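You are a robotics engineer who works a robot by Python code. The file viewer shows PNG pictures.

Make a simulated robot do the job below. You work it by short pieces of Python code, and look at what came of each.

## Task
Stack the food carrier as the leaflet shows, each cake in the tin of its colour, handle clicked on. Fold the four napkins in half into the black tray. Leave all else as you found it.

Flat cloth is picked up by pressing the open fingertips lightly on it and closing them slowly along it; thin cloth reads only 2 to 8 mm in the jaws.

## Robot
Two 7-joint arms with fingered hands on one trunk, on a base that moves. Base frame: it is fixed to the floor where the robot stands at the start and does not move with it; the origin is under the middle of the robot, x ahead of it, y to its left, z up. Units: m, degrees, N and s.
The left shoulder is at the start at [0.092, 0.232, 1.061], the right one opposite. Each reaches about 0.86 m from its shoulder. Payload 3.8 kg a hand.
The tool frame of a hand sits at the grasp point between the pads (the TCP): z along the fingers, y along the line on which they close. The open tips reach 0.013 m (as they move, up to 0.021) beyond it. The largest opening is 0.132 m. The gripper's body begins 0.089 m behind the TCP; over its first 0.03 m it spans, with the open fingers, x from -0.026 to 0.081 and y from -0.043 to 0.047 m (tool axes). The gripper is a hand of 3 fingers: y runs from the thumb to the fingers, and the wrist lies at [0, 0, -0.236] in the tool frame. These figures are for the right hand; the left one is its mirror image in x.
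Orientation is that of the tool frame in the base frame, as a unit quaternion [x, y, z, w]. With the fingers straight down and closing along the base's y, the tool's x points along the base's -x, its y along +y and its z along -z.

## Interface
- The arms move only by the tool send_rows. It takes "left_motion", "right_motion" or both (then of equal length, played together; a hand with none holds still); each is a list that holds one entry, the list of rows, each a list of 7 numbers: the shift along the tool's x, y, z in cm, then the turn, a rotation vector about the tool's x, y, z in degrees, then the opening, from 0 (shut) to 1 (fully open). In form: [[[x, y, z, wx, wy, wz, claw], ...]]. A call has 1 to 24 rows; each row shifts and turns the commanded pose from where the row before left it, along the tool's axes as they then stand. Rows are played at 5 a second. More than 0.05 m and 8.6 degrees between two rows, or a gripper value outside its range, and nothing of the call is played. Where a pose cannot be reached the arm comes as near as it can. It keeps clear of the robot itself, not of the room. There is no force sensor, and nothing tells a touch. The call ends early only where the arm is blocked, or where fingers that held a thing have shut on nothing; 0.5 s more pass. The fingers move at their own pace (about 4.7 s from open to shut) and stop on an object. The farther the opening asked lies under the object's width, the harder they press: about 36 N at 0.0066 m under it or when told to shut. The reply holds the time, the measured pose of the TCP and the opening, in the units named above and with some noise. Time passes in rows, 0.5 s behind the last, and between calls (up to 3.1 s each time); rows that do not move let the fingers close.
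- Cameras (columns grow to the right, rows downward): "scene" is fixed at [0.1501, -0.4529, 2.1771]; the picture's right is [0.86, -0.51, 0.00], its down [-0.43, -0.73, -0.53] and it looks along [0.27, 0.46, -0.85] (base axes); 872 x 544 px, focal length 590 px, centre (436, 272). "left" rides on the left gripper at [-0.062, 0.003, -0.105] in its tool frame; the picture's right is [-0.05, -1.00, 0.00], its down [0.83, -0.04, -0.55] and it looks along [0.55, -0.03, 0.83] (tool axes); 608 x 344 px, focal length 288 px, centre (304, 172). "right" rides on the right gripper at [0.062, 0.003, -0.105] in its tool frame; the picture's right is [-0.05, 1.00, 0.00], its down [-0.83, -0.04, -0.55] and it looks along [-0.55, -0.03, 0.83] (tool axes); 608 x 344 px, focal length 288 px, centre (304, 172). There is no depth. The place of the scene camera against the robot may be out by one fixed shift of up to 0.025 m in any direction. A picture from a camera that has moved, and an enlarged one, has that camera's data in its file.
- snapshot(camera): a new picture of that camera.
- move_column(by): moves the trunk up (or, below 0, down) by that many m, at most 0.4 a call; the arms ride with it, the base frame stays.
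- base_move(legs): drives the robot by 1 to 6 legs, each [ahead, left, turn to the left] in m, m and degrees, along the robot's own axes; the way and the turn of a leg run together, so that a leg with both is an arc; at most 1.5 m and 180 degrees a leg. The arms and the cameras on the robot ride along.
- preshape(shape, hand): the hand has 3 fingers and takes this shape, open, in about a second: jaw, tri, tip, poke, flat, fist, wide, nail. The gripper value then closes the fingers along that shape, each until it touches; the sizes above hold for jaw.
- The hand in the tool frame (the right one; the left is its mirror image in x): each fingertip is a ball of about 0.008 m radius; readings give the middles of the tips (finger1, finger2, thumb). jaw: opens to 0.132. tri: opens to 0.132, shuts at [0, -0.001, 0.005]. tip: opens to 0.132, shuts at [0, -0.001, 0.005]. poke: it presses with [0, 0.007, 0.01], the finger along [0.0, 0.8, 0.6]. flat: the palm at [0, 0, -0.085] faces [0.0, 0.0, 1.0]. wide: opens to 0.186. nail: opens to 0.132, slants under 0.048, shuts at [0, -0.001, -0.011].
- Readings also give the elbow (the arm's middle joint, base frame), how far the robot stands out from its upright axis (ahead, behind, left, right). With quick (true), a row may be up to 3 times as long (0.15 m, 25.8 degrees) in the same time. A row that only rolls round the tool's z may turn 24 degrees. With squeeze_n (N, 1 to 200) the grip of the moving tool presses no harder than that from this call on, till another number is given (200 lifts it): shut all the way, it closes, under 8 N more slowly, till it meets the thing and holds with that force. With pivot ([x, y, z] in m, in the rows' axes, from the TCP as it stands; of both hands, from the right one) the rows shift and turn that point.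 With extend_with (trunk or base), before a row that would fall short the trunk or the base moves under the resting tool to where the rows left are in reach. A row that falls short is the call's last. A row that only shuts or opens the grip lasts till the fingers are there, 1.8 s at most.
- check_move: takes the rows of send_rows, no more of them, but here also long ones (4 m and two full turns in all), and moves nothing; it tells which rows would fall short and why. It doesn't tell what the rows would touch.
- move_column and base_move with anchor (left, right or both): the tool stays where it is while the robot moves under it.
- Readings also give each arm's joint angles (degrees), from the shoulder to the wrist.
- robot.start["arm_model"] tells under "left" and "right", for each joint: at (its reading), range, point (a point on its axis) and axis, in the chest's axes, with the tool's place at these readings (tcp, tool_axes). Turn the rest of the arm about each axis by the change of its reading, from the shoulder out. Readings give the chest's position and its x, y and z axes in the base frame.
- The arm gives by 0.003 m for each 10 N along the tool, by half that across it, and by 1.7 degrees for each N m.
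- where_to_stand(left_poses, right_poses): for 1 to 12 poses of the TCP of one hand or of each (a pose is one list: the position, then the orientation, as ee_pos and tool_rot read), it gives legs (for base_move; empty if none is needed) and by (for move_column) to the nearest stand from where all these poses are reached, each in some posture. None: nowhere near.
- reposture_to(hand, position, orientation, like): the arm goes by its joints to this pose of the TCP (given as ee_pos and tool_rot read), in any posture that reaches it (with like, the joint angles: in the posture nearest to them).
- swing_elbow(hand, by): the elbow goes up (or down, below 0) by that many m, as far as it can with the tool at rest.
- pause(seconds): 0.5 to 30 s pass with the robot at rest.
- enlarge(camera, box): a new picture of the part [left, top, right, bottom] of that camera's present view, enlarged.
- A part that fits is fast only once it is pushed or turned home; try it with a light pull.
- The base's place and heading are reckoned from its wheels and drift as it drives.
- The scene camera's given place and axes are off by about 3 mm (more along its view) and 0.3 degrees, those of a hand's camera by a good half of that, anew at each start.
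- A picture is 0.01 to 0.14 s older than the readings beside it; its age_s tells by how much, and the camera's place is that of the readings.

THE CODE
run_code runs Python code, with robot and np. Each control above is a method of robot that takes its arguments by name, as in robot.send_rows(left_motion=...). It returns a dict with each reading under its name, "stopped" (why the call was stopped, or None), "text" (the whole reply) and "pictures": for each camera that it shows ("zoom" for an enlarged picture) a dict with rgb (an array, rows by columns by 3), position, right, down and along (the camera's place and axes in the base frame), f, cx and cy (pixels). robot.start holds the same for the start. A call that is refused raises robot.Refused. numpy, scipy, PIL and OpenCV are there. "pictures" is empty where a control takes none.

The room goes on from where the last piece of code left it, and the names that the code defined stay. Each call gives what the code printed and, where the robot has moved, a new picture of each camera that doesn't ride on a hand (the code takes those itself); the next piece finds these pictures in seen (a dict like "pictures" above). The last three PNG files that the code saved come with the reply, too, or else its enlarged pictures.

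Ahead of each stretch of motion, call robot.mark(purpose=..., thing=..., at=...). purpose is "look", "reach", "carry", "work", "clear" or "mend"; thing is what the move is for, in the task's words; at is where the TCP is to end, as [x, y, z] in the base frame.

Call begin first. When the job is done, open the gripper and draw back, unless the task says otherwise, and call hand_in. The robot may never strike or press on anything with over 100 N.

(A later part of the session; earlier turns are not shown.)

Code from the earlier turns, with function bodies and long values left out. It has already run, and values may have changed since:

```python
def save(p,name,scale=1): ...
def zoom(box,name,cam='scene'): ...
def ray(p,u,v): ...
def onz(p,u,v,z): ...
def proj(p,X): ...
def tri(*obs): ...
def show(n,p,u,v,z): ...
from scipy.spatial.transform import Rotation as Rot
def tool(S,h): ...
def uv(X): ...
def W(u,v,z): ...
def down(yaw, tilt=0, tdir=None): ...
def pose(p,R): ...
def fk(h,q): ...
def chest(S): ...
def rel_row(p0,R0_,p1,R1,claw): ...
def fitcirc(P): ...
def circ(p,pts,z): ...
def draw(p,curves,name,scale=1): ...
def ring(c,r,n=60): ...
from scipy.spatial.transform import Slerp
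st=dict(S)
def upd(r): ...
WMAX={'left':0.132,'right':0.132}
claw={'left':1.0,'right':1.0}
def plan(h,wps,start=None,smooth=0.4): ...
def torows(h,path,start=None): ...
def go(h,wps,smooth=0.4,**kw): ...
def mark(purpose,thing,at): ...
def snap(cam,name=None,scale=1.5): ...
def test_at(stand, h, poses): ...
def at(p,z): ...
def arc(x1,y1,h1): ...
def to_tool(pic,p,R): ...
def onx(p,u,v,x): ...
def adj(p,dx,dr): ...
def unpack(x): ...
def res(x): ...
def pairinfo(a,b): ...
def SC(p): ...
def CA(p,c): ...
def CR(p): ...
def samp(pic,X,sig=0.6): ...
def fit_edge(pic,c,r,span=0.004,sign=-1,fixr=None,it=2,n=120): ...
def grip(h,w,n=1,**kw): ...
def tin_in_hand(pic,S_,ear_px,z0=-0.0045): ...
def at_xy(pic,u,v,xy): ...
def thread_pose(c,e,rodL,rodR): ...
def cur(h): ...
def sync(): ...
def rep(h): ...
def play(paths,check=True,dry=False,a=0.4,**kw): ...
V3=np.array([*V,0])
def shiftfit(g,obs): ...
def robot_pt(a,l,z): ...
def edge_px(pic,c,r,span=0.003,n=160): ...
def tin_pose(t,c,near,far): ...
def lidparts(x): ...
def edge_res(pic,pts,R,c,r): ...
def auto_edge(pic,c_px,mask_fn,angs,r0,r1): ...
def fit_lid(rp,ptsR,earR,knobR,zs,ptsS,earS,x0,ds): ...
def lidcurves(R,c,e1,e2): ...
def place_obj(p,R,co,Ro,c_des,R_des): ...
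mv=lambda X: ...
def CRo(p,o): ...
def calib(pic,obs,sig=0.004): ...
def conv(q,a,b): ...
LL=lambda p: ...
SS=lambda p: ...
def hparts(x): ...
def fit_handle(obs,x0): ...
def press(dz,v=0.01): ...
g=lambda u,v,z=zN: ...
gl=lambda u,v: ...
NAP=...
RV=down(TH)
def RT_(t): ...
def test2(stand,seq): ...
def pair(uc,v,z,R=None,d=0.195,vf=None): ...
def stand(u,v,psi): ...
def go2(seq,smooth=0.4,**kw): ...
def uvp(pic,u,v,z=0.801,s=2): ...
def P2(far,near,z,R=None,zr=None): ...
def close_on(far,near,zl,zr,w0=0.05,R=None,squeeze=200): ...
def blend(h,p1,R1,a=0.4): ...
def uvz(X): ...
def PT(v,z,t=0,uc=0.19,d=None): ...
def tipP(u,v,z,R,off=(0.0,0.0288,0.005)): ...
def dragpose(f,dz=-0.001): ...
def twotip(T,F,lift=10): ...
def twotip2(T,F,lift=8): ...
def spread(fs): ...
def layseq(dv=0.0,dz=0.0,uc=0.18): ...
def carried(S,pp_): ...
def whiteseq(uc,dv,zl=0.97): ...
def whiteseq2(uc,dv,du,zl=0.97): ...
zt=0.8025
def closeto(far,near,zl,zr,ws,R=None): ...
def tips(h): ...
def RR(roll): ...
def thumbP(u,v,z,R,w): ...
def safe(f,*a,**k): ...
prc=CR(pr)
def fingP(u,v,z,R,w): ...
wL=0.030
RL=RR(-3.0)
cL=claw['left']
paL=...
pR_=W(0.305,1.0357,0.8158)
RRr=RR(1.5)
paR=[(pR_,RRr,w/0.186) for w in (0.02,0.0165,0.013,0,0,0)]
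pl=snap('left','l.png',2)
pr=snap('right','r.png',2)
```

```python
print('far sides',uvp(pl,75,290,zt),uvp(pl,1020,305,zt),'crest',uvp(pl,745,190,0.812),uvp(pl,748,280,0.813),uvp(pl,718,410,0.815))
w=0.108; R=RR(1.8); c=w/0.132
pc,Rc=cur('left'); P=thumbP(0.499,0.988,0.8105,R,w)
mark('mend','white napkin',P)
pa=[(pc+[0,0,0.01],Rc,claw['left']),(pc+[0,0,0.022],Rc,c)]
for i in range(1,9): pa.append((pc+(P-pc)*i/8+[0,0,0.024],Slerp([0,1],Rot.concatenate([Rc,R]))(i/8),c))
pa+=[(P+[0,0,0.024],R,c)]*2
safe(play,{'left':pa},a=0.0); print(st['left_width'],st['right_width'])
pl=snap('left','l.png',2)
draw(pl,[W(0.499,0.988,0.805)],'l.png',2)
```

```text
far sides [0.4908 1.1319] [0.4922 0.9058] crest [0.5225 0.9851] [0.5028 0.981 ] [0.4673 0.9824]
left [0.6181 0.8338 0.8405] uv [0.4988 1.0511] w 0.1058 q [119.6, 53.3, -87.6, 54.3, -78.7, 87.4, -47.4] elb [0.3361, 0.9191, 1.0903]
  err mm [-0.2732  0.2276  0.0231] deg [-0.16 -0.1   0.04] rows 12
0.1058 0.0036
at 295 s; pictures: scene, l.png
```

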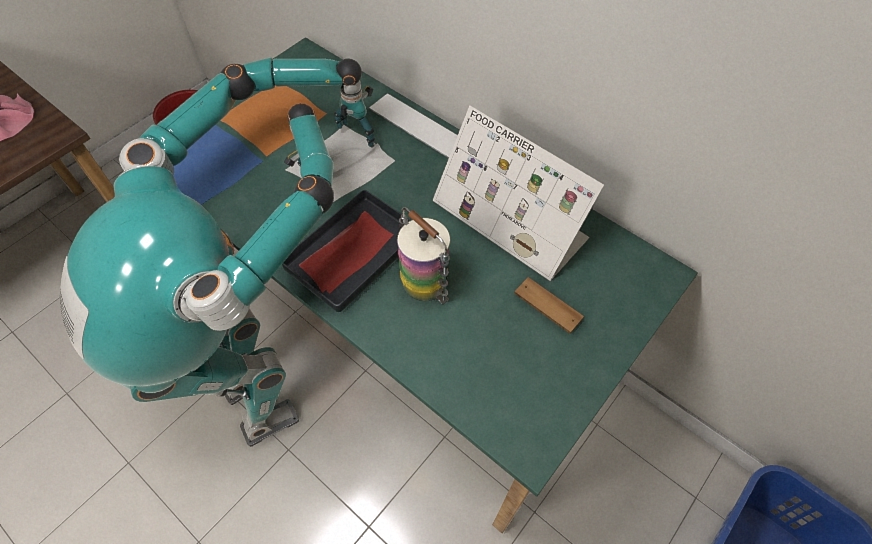

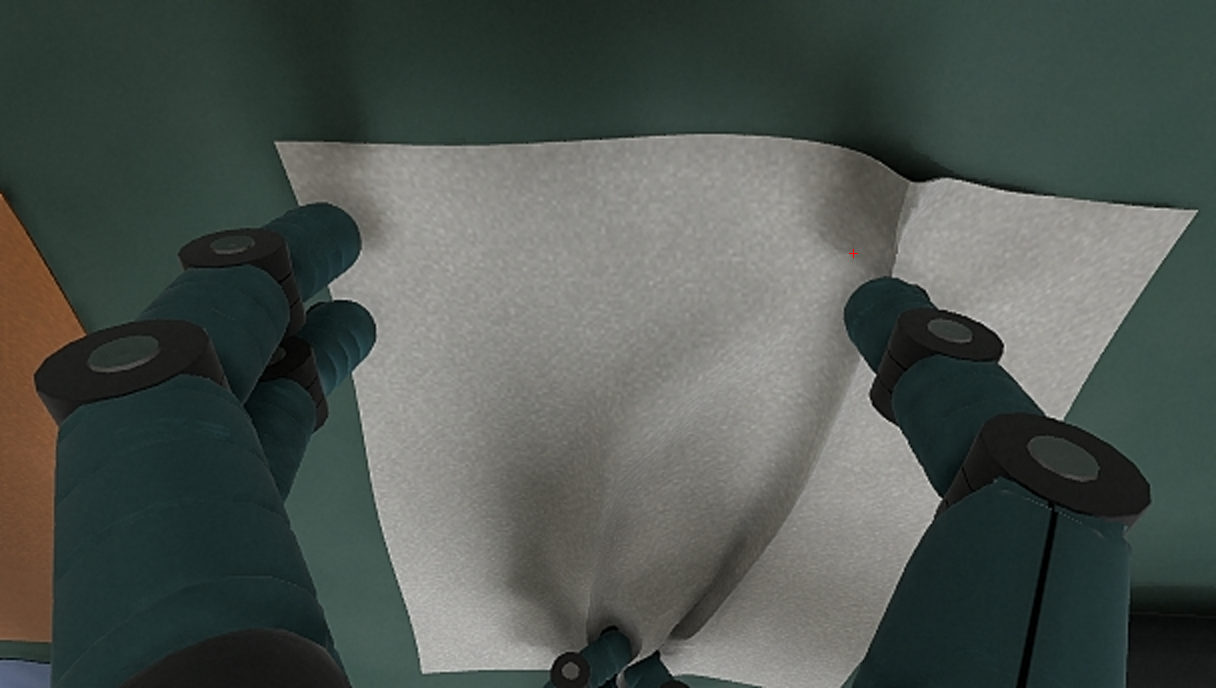

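```python
w=0.106
pa=[(thumbP(0.499,0.988,z,R,w),R,c) for z in (0.825,0.817,0.8105,0.8105)]+[(thumbP(0.499,0.988+0.004*i,0.8105,R,w),R,c) for i in range(1,7)]
mark('work','white napkin',pa[-1][0])
safe(play,{'left':pa},a=0.0); print(tips('left'))
pl=snap('left','l.png',2)
```

```text
left [0.6114 0.8542 0.8184] uv [0.4992 1.0726] w 0.1079 q [116.8, 56.3, -87.4, 57.3, -79.3, 84.7, -48.1] elb [0.3278, 0.937, 1.0802]
  err mm [ 0.5868 -1.095   1.9545] deg [-0.59 -0.29  0.04] rows 10
[array([0.5116, 1.1327, 0.8133]), array([0.4874, 1.1344, 0.8149]), array([0.4993, 1.0093, 0.813 ])]
at 298 s; pictures: scene, l.png
```

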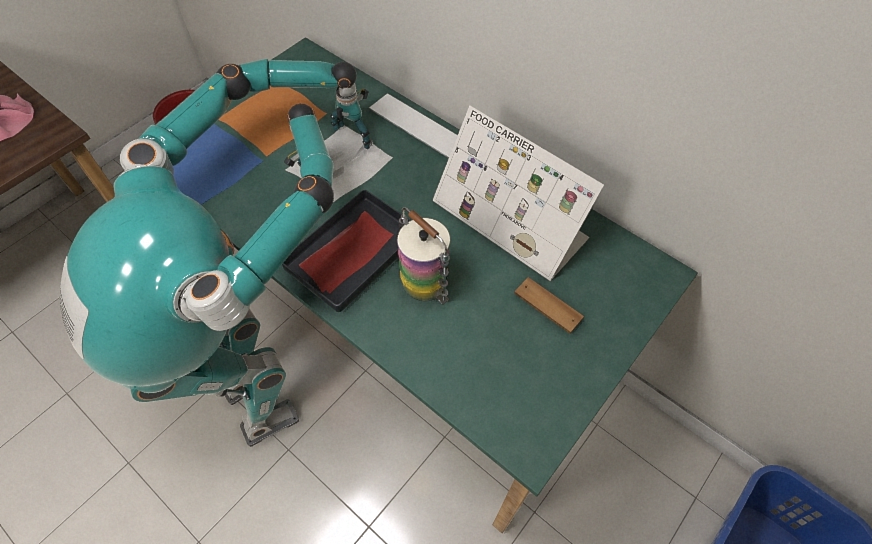

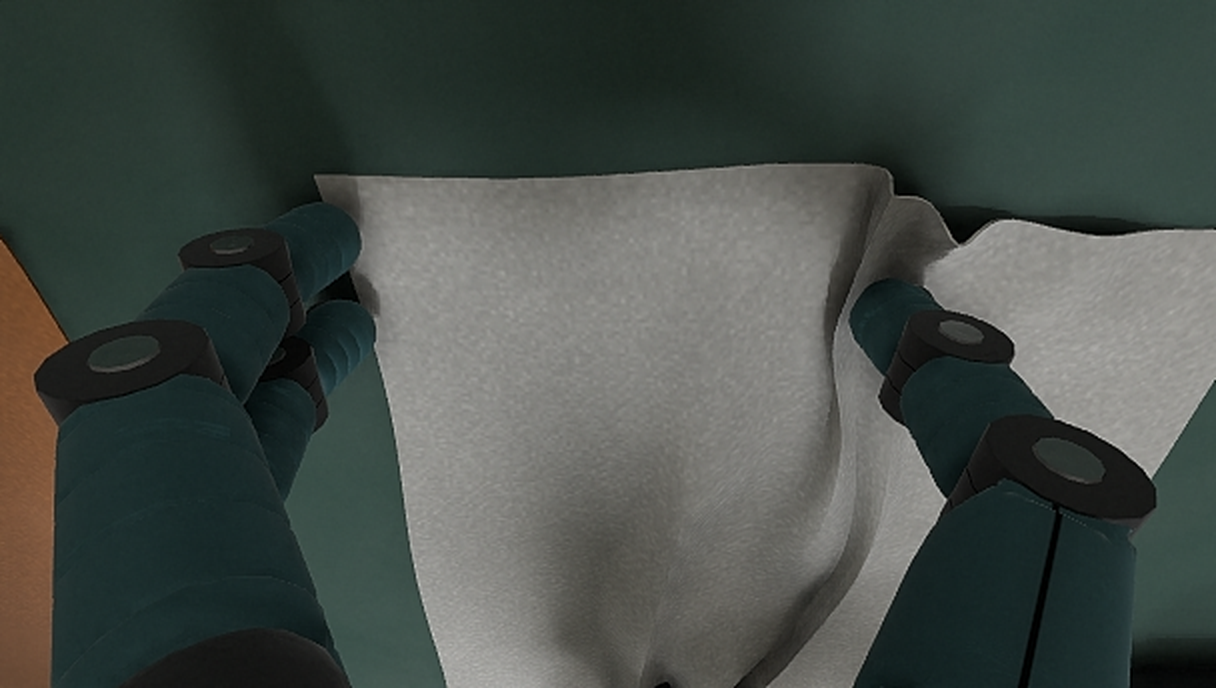

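```python
print('left side',uvp(pl,352,262,zt),uvp(pl,380,370,zt),'right side',uvp(pl,1215,382,zt),uvp(pl,1160,465,zt),'crest',uvp(pl,835,340,0.82),uvp(pl,890,195,0.815))
z=zoom([330,115,400,170],'z1.png'); z2=zoom([380,60,560,200],'z2.png','left')
zc_=SC(z); sc=SC(snap('scene'))
import numpy as np
print(z.keys())
```

```text
left side [0.4987 1.1326] [0.4677 1.1313] right side [0.4781 0.9163] [0.4486 0.9132] crest [0.4955 1.0244] [0.5255 1.0204]
dict_keys(['position', 'right', 'down', 'along', 'f', 'cx', 'cy', 'age_s', 'rgb'])
at 298 s; pictures: z1.png, z2.png
```

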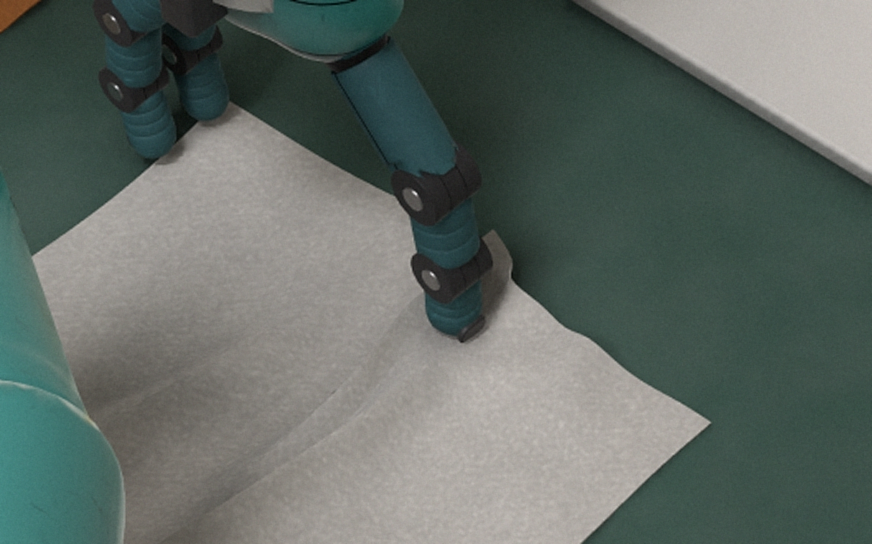

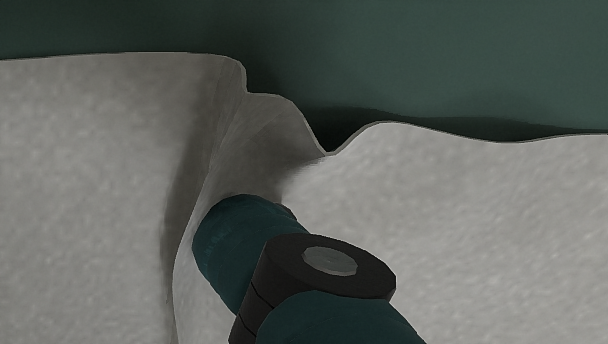

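```python
pa=[]
for w in list(np.arange(0.102,0.012,-0.005)):
    roll=np.degrees(np.arctan(0.0035/(w+0.017))) if w>0.028 else 2.5
    R=RR(min(roll,3.5)); z=np.interp(w,[0.05,0.09,0.106],[0.8130,0.8122,0.8115])
    pa.append((thumbP(0.499,1.011,z,R,w),R,w/0.132))
Pl=pa[-1][0].copy(); Rl=RR(1.5); pa+=[(Pl+0.002*V3,Rl,0.0),(Pl+0.003*V3,Rl,0.0),(Pl+0.003*V3,Rl,0.0)]
mark('work','white napkin',pa[-1][0])
safe(play,{'left':pa},a=0.0,squeeze_n=12); print(tips('left'),st['left_width'],st['right_width'])
pl=snap('left','l.png',2); pr=snap('right','r.png',2)
```

```text
left [0.6252 0.8146 0.8191] uv [0.4992 1.0307] w 0.0 q [117.8, 49.7, -87.0, 51.6, -79.5, 85.8, -46.9] elb [0.3441, 0.903, 1.0758]
  err mm [ 0.406  -0.5234  1.3405] deg [-0.34  0.04  0.04] rows 21
[array([0.512 , 1.034 , 0.8129]), array([0.4873, 1.0357, 0.8131]), array([0.4992, 1.0205, 0.8135])] 0.0 0.0036
at 303 s; pictures: scene, l.png, r.png
```

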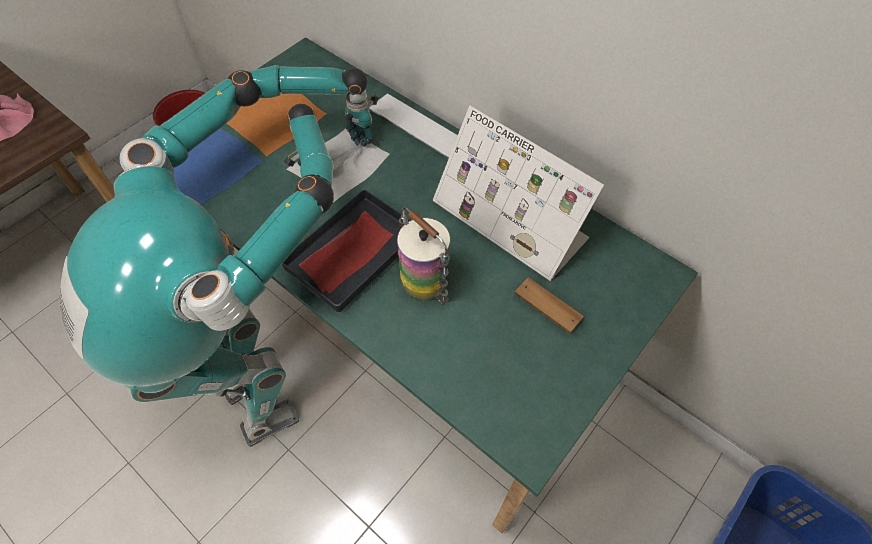

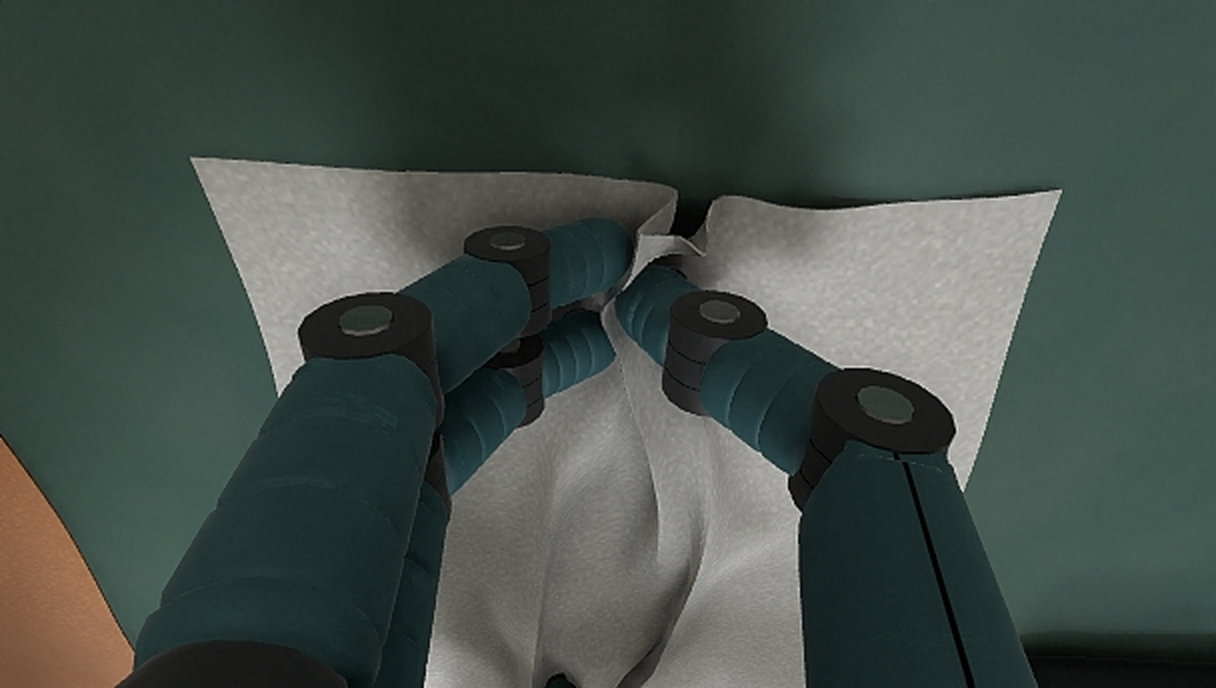

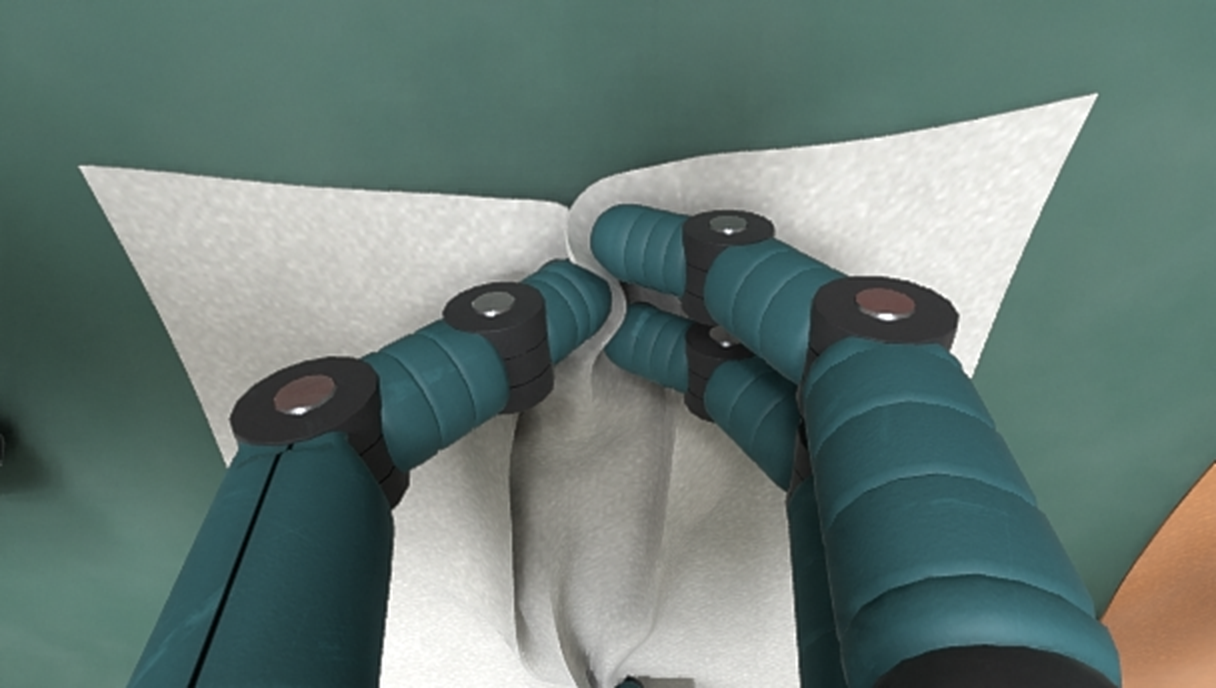

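```python
prc=CR(pr)
print('FL',uvp(pl,190,157,zt),'FR',uvp(pl,1063,190,zt),'NR',uvp(prc,78,166,zt),'NL',uvp(prc,1098,94,zt))
mark('carry','white napkin',PT(0.8,0.845,28,0.187)[1][0])
seq=[(P2((0.499,1.031),(0.305,1.034),0.85),0.0,0.06),(P2((0.495,1.025),(0.298,1.025),0.90),0.0,0.09),(PT(1.0,0.955,0,0.375,0.199),0.0,0.11)]
safe(go2,seq,a=0.4,squeeze_n=12); print(st['left_width'],st['right_width'])
pl=snap('left','l.png',2); pr=snap('right','r.png',2); z=zoom([270,90,420,215],'z1.png')
```

```text
FL [0.5206 1.1208] FR [0.5244 0.936 ] NR [0.2725 0.9293] NL [0.27   1.1316]
left [0.6119 0.7773 0.9554] uv [0.4744 0.9998] w 0.0 q [130.1, 49.3, -85.0, 50.7, -75.8, 98.2, -44.0] elb [0.3379, 0.885, 1.1439]
  err mm [-0.0461 -0.2012  0.4   ] deg [ 0.07  0.25 -0.08] rows 11
right [0.4245 0.7121 0.955 ] uv [0.276  0.9998] w 0.0034 q [138.5, 19.9, -77.5, 68.4, 107.8, -94.4, -26.8] elb [0.359, 0.4211, 1.159]
  err mm [0.497 0.008 0.   ] deg [0.23 0.04 0.15] rows 11
0.0 0.0034
at 306 s; pictures: scene, l.png, r.png, z1.png
```

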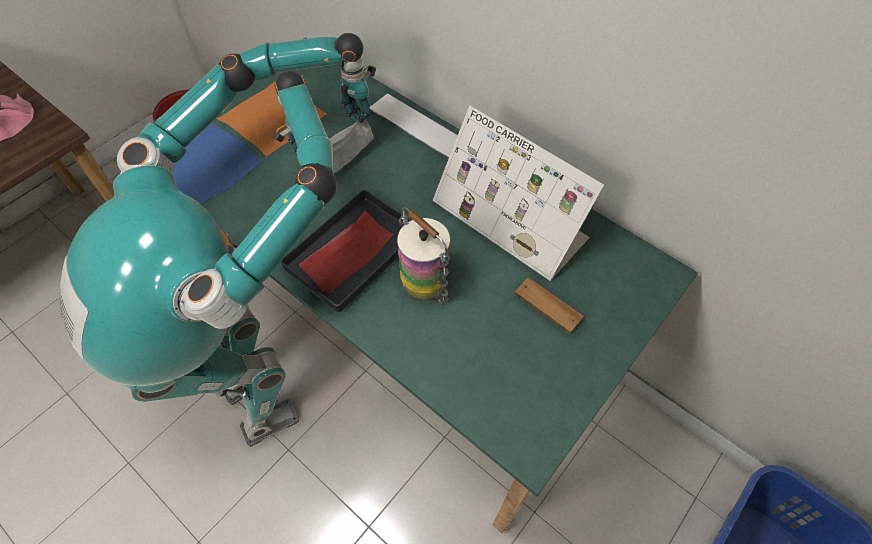

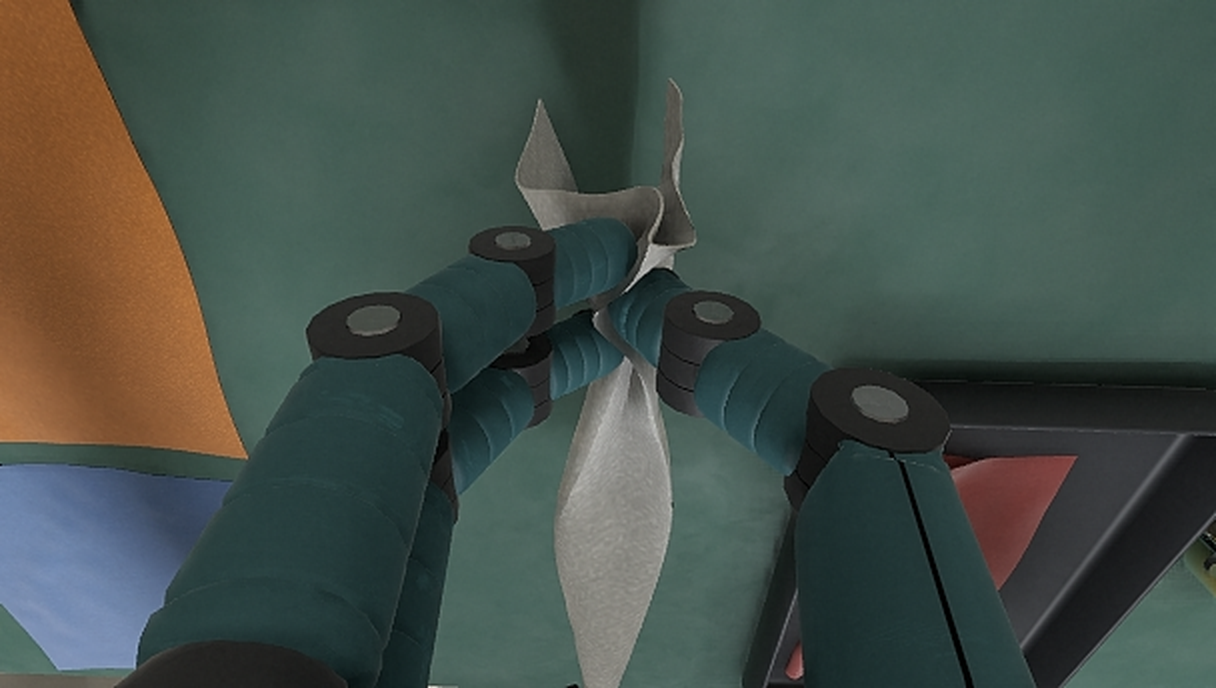

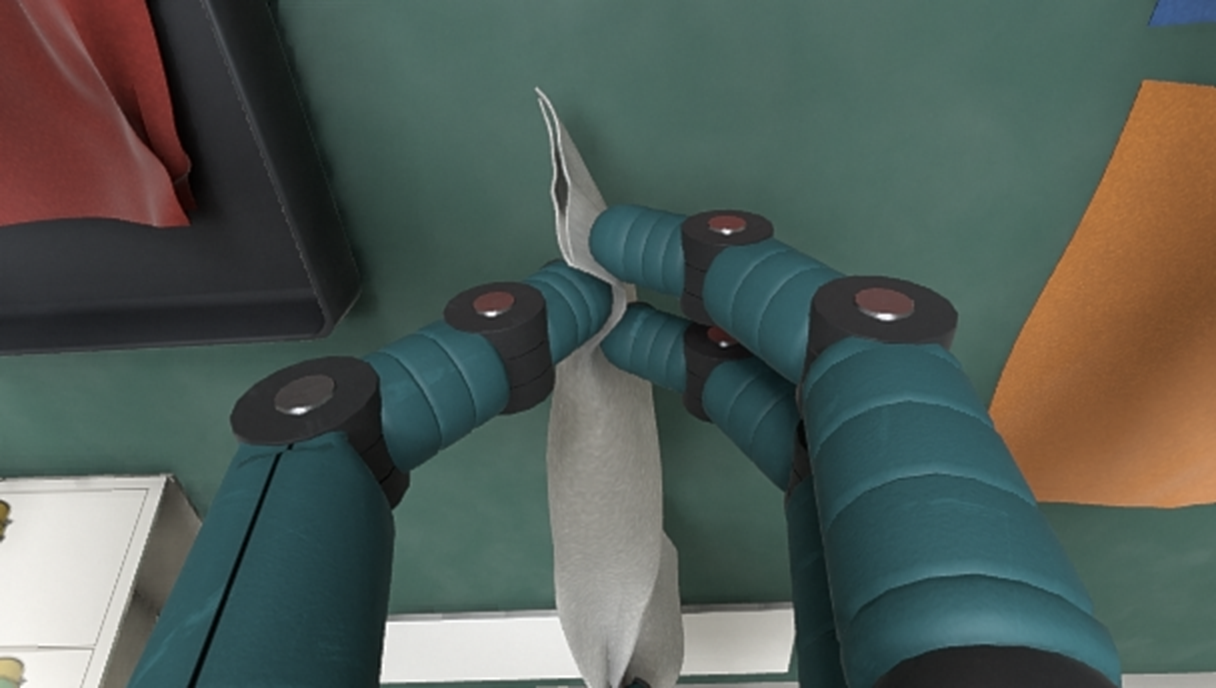

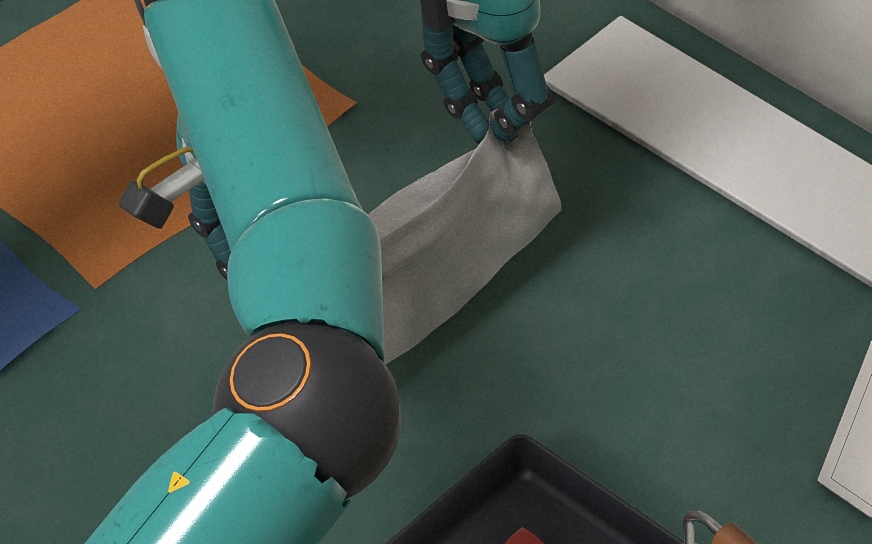

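```python
dH=0.202; uc=0.183
seq=[(PT(0.90,0.975,0,0.28),0.0,0.16),(PT(0.78,0.975,4,0.20),0.0,0.16),(PT(0.715,0.955,14,uc),0.0,0.12)]
lay=[PT(0.687,0.933,20,uc),PT(0.683,0.913,20,uc),PT(0.708,0.902,22,uc),PT(0.738,0.883,25,uc),PT(0.768,0.861,28,uc),PT(0.792,0.844,28,uc)]
go2(seq+[(x,0.0,0.06) for x in lay],dry=True)
safe(go2,seq); print(st['left_width'],st['right_width'])
pl=snap('left','l.png',2); pr=snap('right','r.png',2)
```

```text
30 rows ['every row is in reach']
left [0.5262 0.4454 0.9552] uv [0.2844 0.7145] w 0.0 q [135.7, 26.5, -79.4, 63.4, -72.1, 81.4, -6.9] elb [0.352, 0.753, 1.1479]
  err mm [ 0.4927 -0.321   0.2   ] deg [-0.22  0.01  0.07] rows 14
right [0.3353 0.3787 0.9552] uv [0.0821 0.7143] w 0.0034 q [134.8, 73.5, -74.5, 133.2, 113.3, -102.6, -16.4] elb [0.3058, 0.1341, 1.1761]
  err mm [ 0.3692 -0.6257  0.2   ] deg [-0.07 -0.1  -0.05] rows 14
0.0 0.0034
at 310 s; pictures: scene, l.png, r.png
```

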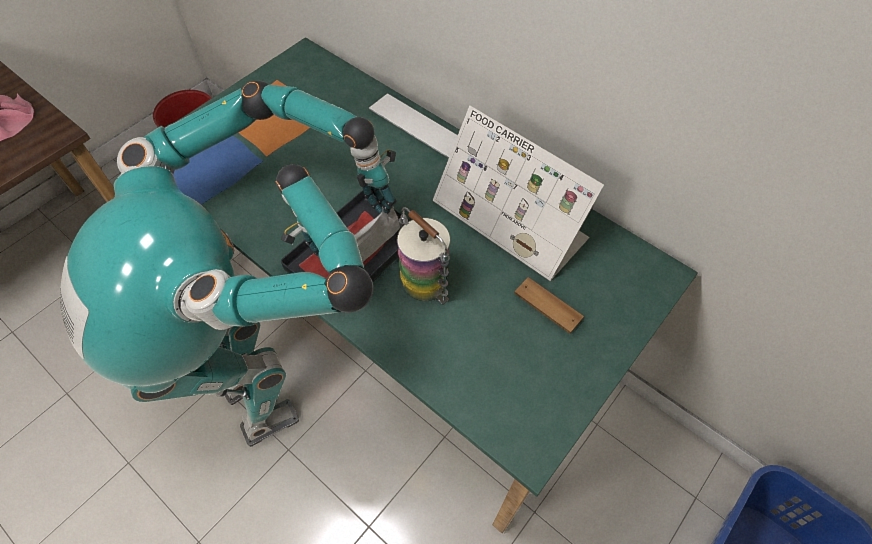

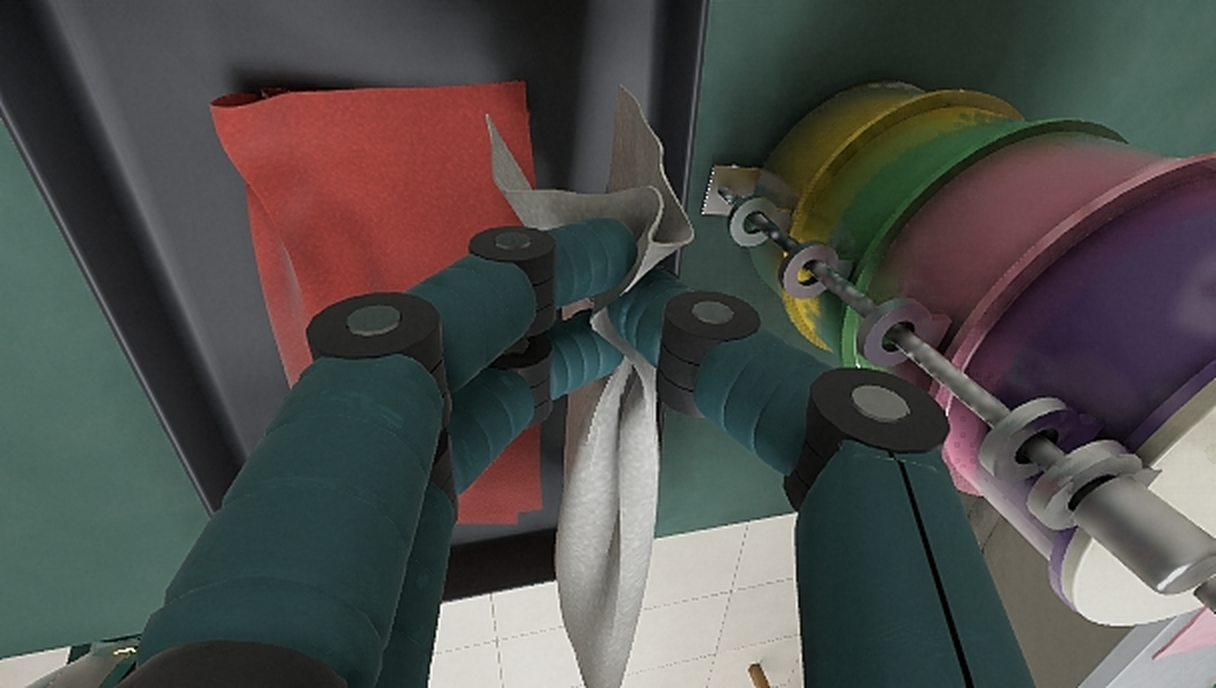

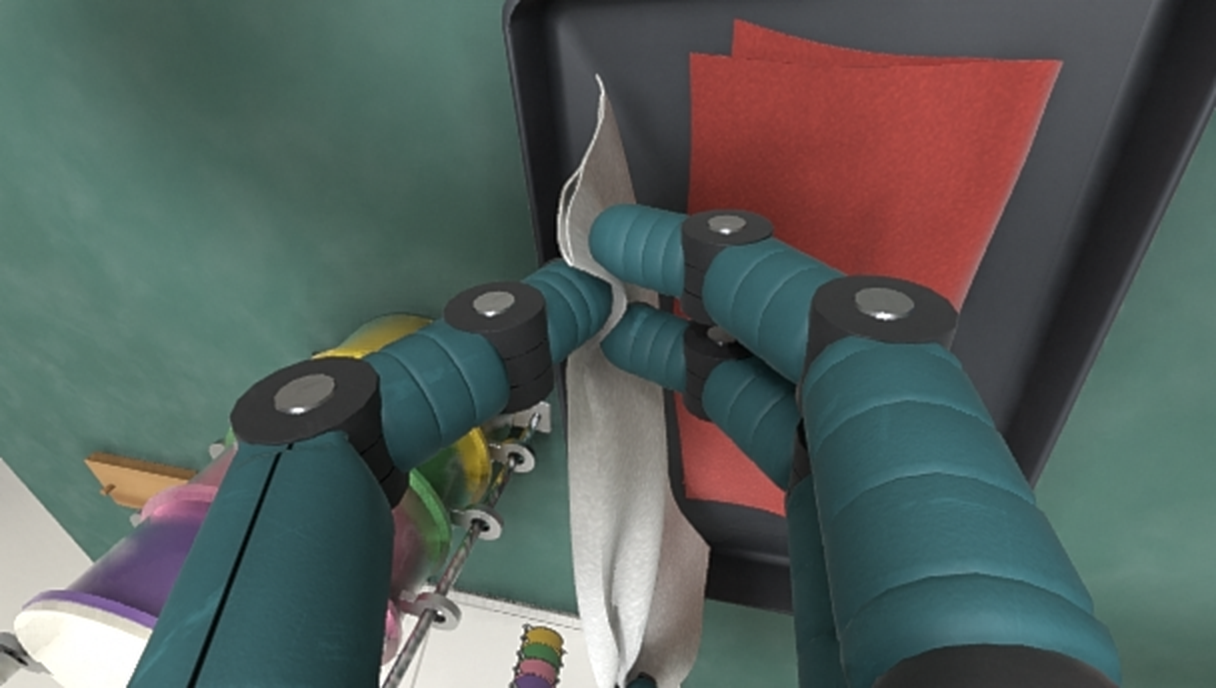

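```python
prc=CR(pr)
print('red',uvp(prc,690,53,0.808),uvp(prc,735,19,0.807),uvp(pl,525,80,0.808),'fold near',uvp(prc,1063,61,0.815))
print('rim right',uvp(prc,520,100,0.838),uvp(pl,700,60,0.838),'rim left',uvp(pl,100,275,0.838),uvp(prc,1120,290,0.838))
print('rod',[ (uvz(x[0]),x[1]) for x in [tri((pl,888/2,333/2),(prc,483/2,523/2))]])
```

```text
red [0.0519 0.7095] [0.041  0.7258] [0.3031 0.7125] fold near [0.0565 0.8336]
rim right [0.0626 0.6491] [0.3156 0.6519] rim left [0.2436 0.8667] [0.127  0.8665]
rod [(array([0.2414, 0.6157, 0.9085]), [0.016, 0.016])]
at 310 s; pictures: none, as the robot has not moved
```

```python
dH=0.195; uc=0.183
lay=[PT(0.69,0.933,20,uc),PT(0.685,0.912,20,uc),PT(0.708,0.901,22,uc),PT(0.738,0.882,25,uc),PT(0.768,0.860,28,uc),PT(0.792,0.843,28,uc)]
mark('carry','white napkin',lay[-1][1][0])
safe(go2,[(x,0.0,0.06) for x in lay]); print(st['left_width'],st['right_width'])
pl=snap('left','l.png',2); pr=snap('right','r.png',2)
```

```text
left [0.4971 0.518  0.8428] uv [0.2807 0.7927] w 0.0 q [120.0, 49.0, -83.4, 99.3, -85.1, 54.5, 2.7] elb [0.346, 0.896, 1.0868]
  err mm [ 0.0074  0.7077 -0.2   ] deg [-0.05  0.06  0.12] rows 18
right [0.3126 0.4532 0.8422] uv [0.0852 0.7921] w 0.0034 q [134.8, 42.2, -93.7, 130.1, 101.0, -96.7, 7.3] elb [0.3761, 0.294, 1.1541]
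  err mm [-0.3272  0.0022 -0.8   ] deg [ 0.33 -0.04 -0.07] rows 18
0.0 0.0034
at 314 s; pictures: scene, l.png, r.png
```

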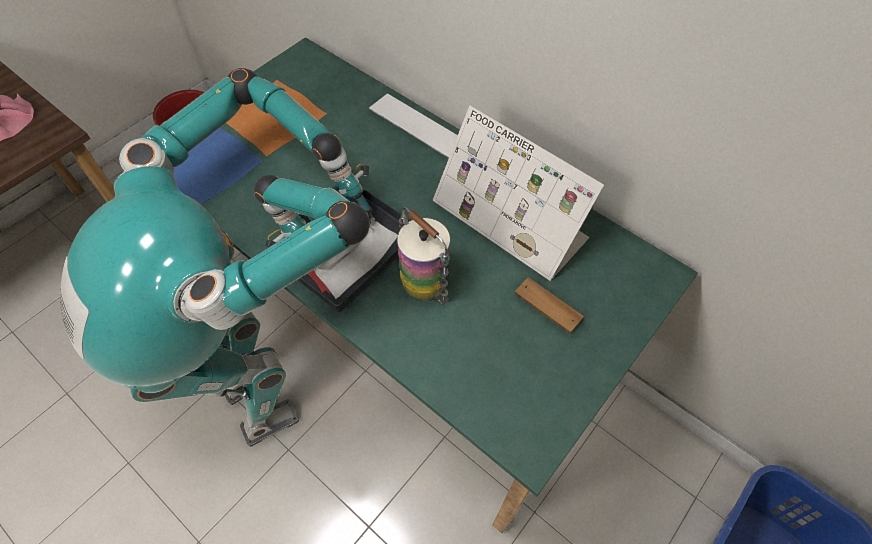

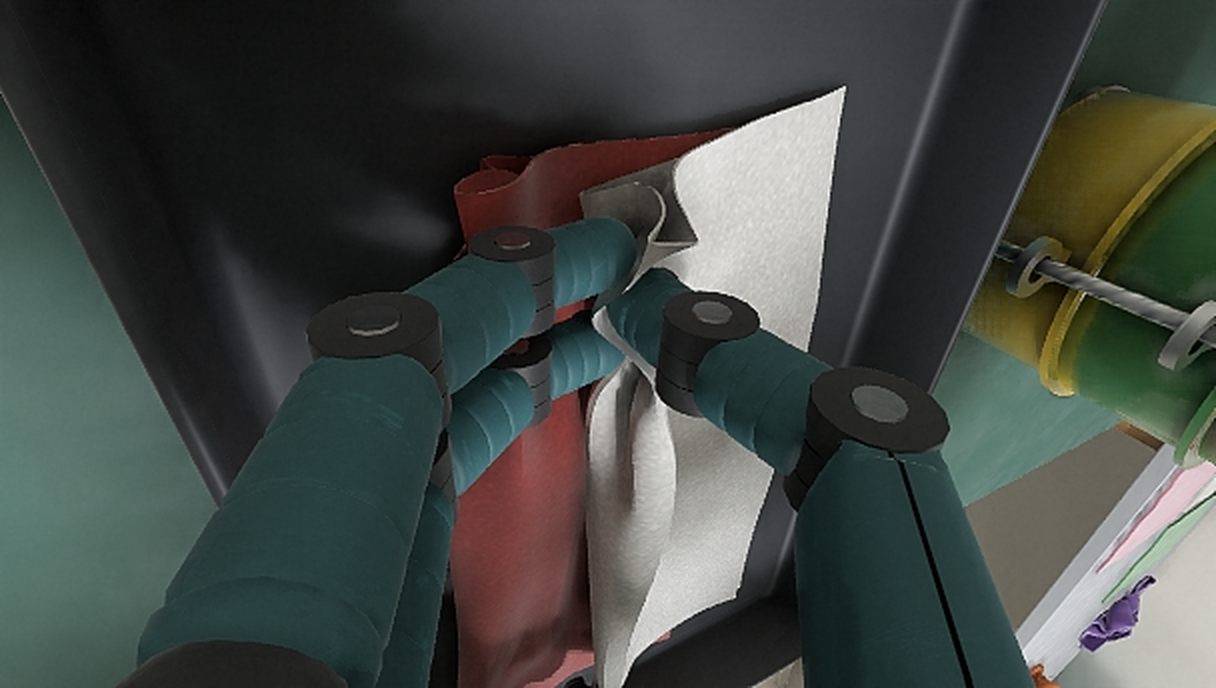

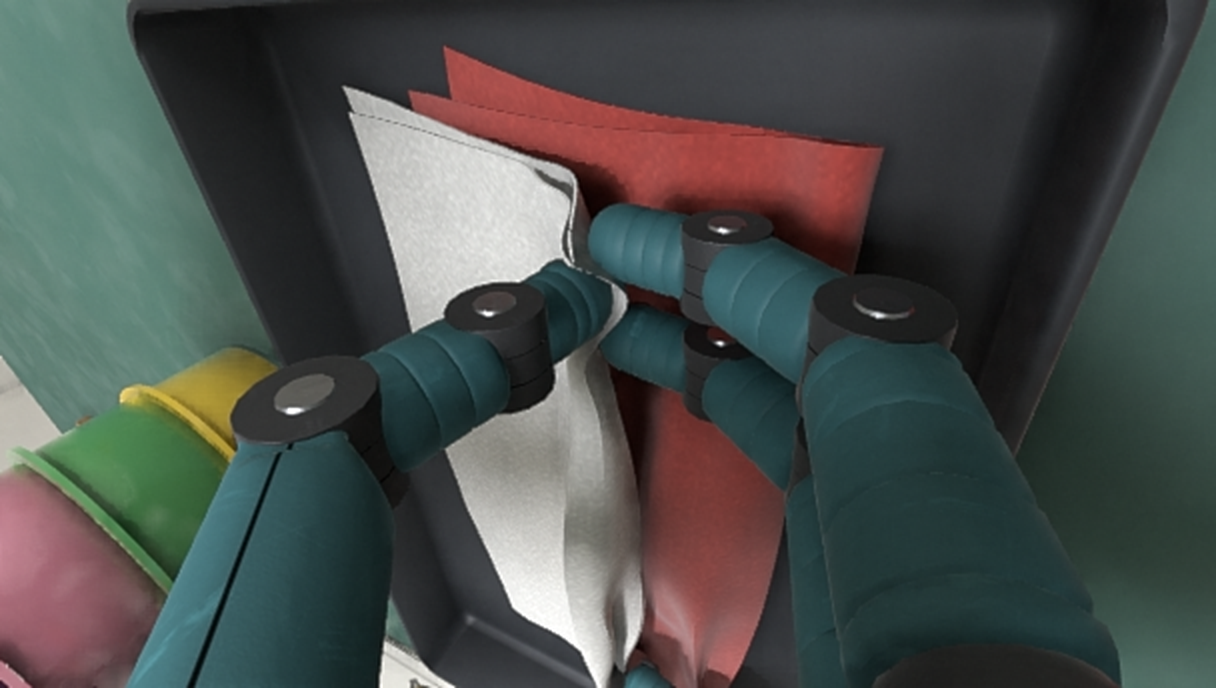

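```python
mark('clear','white napkin',PT(0.83,0.93,0,uc)[1][0])
A=PT(0.807,0.845,28,uc)
safe(go2,[(A,0.0,0.04)],smooth=0.2)
A=(cur('left'),cur('right'))
safe(play,{h:[(A[k][0],A[k][1],w/WMAX[h]) for w in (0.014,0.018,0.022,0.026)] for k,h in enumerate(('left','right'))})
safe(go2,[(PT(0.82,0.868,24,uc),0.03,0.06),(PT(0.83,0.93,0,uc),0.04,0.14)])
pl=snap('left','l.png',2); pr=snap('right','r.png',2)
```

```text
left [0.4918 0.5311 0.8457] uv [0.28   0.8068] w 0.0 q [119.7, 51.5, -83.1, 101.8, -85.0, 54.7, 2.6] elb [0.3402, 0.9091, 1.089]
  err mm [-0.3623 -0.3589  0.7   ] deg [0.05 0.08 0.13] rows 3
right [0.3077 0.4674 0.8453] uv [0.0852 0.8071] w 0.0034 q [135.4, 39.3, -92.8, 128.1, 102.7, -97.2, 8.2] elb [0.377, 0.311, 1.1539]
  err mm [-0.2969  0.0356  0.3   ] deg [-0.17  0.1  -0.13] rows 3
left [0.4919 0.5308 0.8457] uv [0.28   0.8065] w 0.0255 q [119.7, 51.5, -83.1, 101.7, -85.0, 54.7, 2.6] elb [0.3402, 0.9091, 1.089]
  err mm [-0.1174 -0.5153  0.42  ] deg [0.14 0.07 0.08] rows 4
right [0.3076 0.4671 0.8452] uv [0.085  0.8069] w 0.0265 q [135.3, 39.3, -92.8, 128.2, 102.7, -97.2, 8.2] elb [0.377, 0.311, 1.1539]
  err mm [-0.2781 -0.2786  0.08  ] deg [-0.1   0.06 -0.08] rows 4
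left [0.4847 0.5535 0.93  ] uv [0.2807 0.8303] w 0.039 q [135.9, 38.5, -84.8, 81.1, -70.4, 89.3, -3.0] elb [0.347, 0.8189, 1.1598]
  err mm [0.0976 0.319  0.    ] deg [ 0.    0.   -0.19] rows 8
right [0.3003 0.4894 0.9304] uv [0.0855 0.8303] w 0.0398 q [135.0, 61.3, -75.1, 131.9, 114.1, -86.1, -5.9] elb [0.342, 0.193, 1.1753]
  err mm [-0.137   0.3135  0.4   ] deg [ 0.04 -0.23  0.15] rows 8
at 319 s; pictures: scene, l.png, r.png
```

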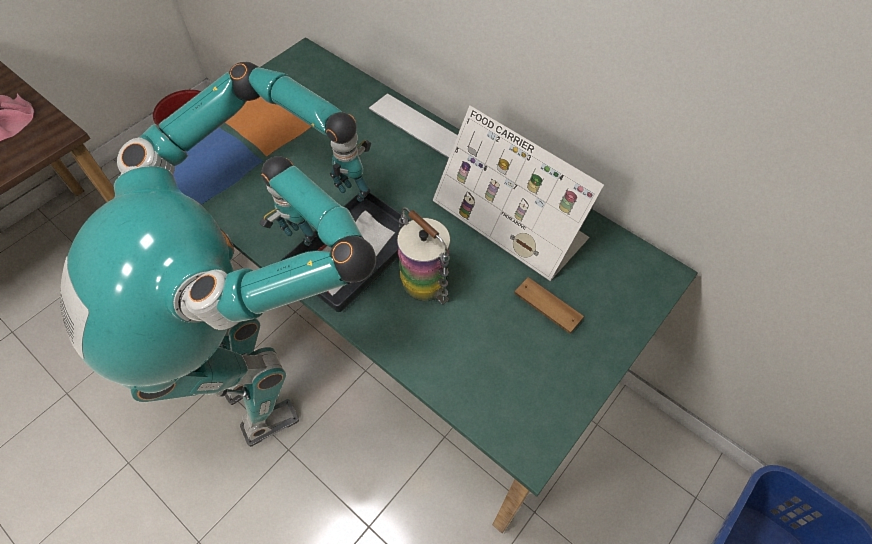

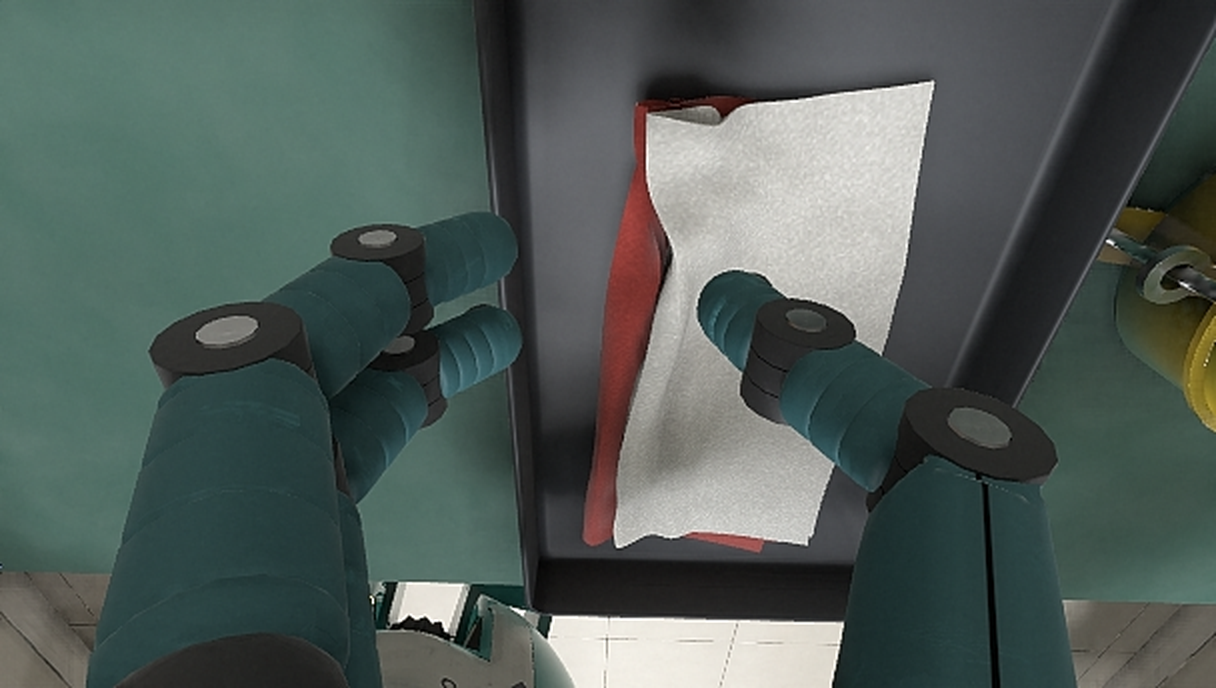

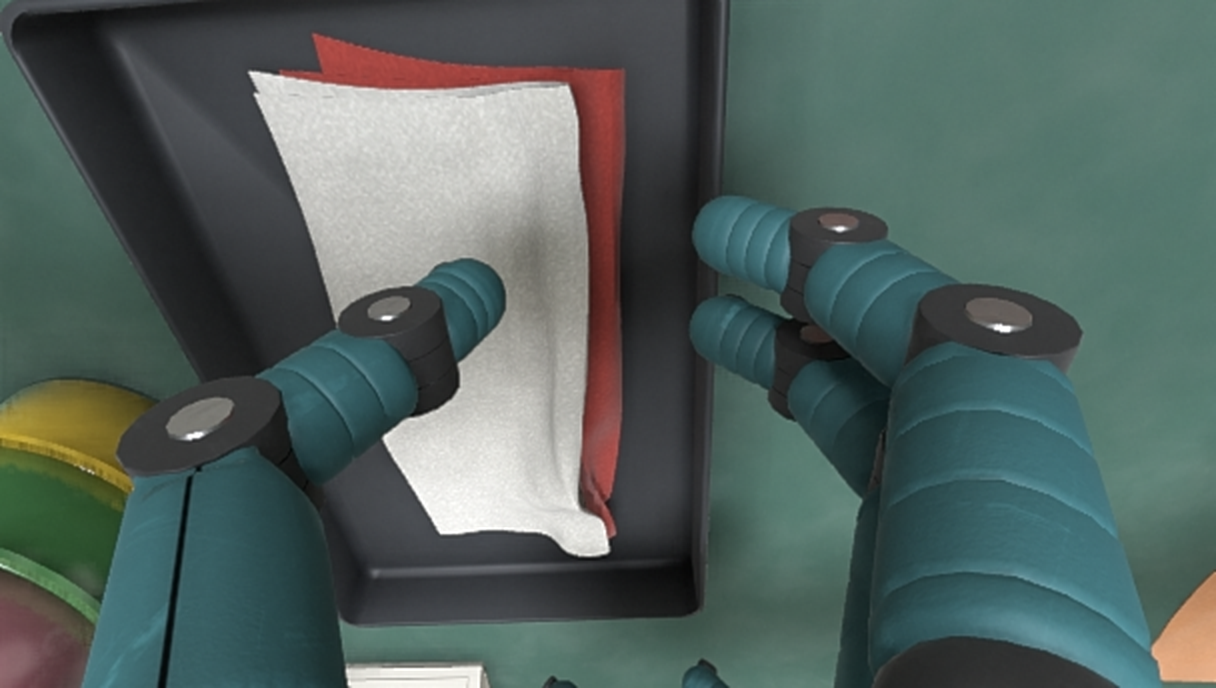

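```python
prc=CR(pr)
for nm,a,b in [('upper near',(808,544),(253,94)),('upper far',(934,81),(441,534)),('fold near',(616,547),(570,84)),('fold far',(646,112),(608,553)),('red fold far',(636,103),(616,535))]:
    X,e=tri((pl,a[0]/2,a[1]/2),(prc,b[0]/2,b[1]/2)); print(nm,uvz(X),e)
z=zoom([300,20,480,120],'z1.png','left')
print(NAP)
def pickseq(uc,v,d=0.195):
    return [pair(uc,v+0.033,0.91,RV,d),pair(uc,v+0.033,0.815,RV,d),pair(uc,v+0.055,0.815,RV,d),pair(uc,v+0.01,0.815,RV,d),pair(uc,v,0.96,RV,d)]
def pickseqF(uc,v,d=0.195):
    return [pair(uc,v-0.033,0.91,RV,d),pair(uc,v-0.033,0.815,RV,d),pair(uc,v-0.055,0.815,RV,d),pair(uc,v-0.01,0.815,RV,d),pair(uc,v,0.96,RV,d)]
for S in [(-0.215,1.0,-16),(-0.25,1.31,-25),(-0.25,1.2,-10),(-0.28,1.25,-16),(-0.25,1.15,0),(-0.25,1.1,10),(-0.215,1.05,10),(-0.215,1.0,20),(-0.27,1.2,-16)]:
    print(S,'blue',[x[:130] for x in test2(stand(*S),pickseq(0.122,1.335))])
```

```text
upper near [0.0572 0.7011 0.8148] [0.0009, 0.0009]
upper far [0.3103 0.7133 0.807 ] [0.0004, 0.0004]
fold near [0.0585 0.8157 0.8223] [0.0005, 0.0005]
fold far [0.2996 0.8176 0.8314] [0.001, 0.001]
red fold far [0.3    0.8213 0.8192] [0.0002, 0.0002]
{'red': array([[0.0376, 0.9141],
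       [0.2498, 0.9086],
       [0.252 , 1.1596],
       [0.0026, 1.1623]]), 'white': array([[0.2708, 0.9141],
       [0.5244, 0.9084],
       [0.528 , 1.1584],
       [0.2746, 1.1632]]), 'blue': array([[-0.002 ,  1.2299],
       [ 0.2484,  1.2144],
       [ 0.2547,  1.4671],
       [ 0.0011,  1.4734]]), 'orange': array([[0.2709, 1.2239],
       [0.5198, 1.2191],
       [0.527 , 1.4693],
       [0.2757, 1.4764]])}
(-0.215, 1.0, -16) blue ['left hand would fall short: row 1 (row 1: the arm would meet the other arm; short by 0.086 m and 0.0 degrees; another posture of t', 'right hand would fall short: row 1, 2, 3, 4, 5 (row 1: the arm would meet the other arm; short by 0.223 m and 0.0 degrees; no clea']
(-0.25, 1.31, -25) blue ['every row is in reach']
(-0.25, 1.2, -10) blue ['every row is in reach']
(-0.28, 1.25, -16) blue ['every row is in reach']
(-0.25, 1.15, 0) blue ['every row is in reach']
(-0.25, 1.1, 10) blue ['every row is in reach']
(-0.215, 1.05, 10) blue ['every row is in reach']
(-0.215, 1.0, 20) blue ['every row is in reach']
(-0.27, 1.2, -16) blue ['every row is in reach']
at 319 s; pictures: scene, z1.png
```

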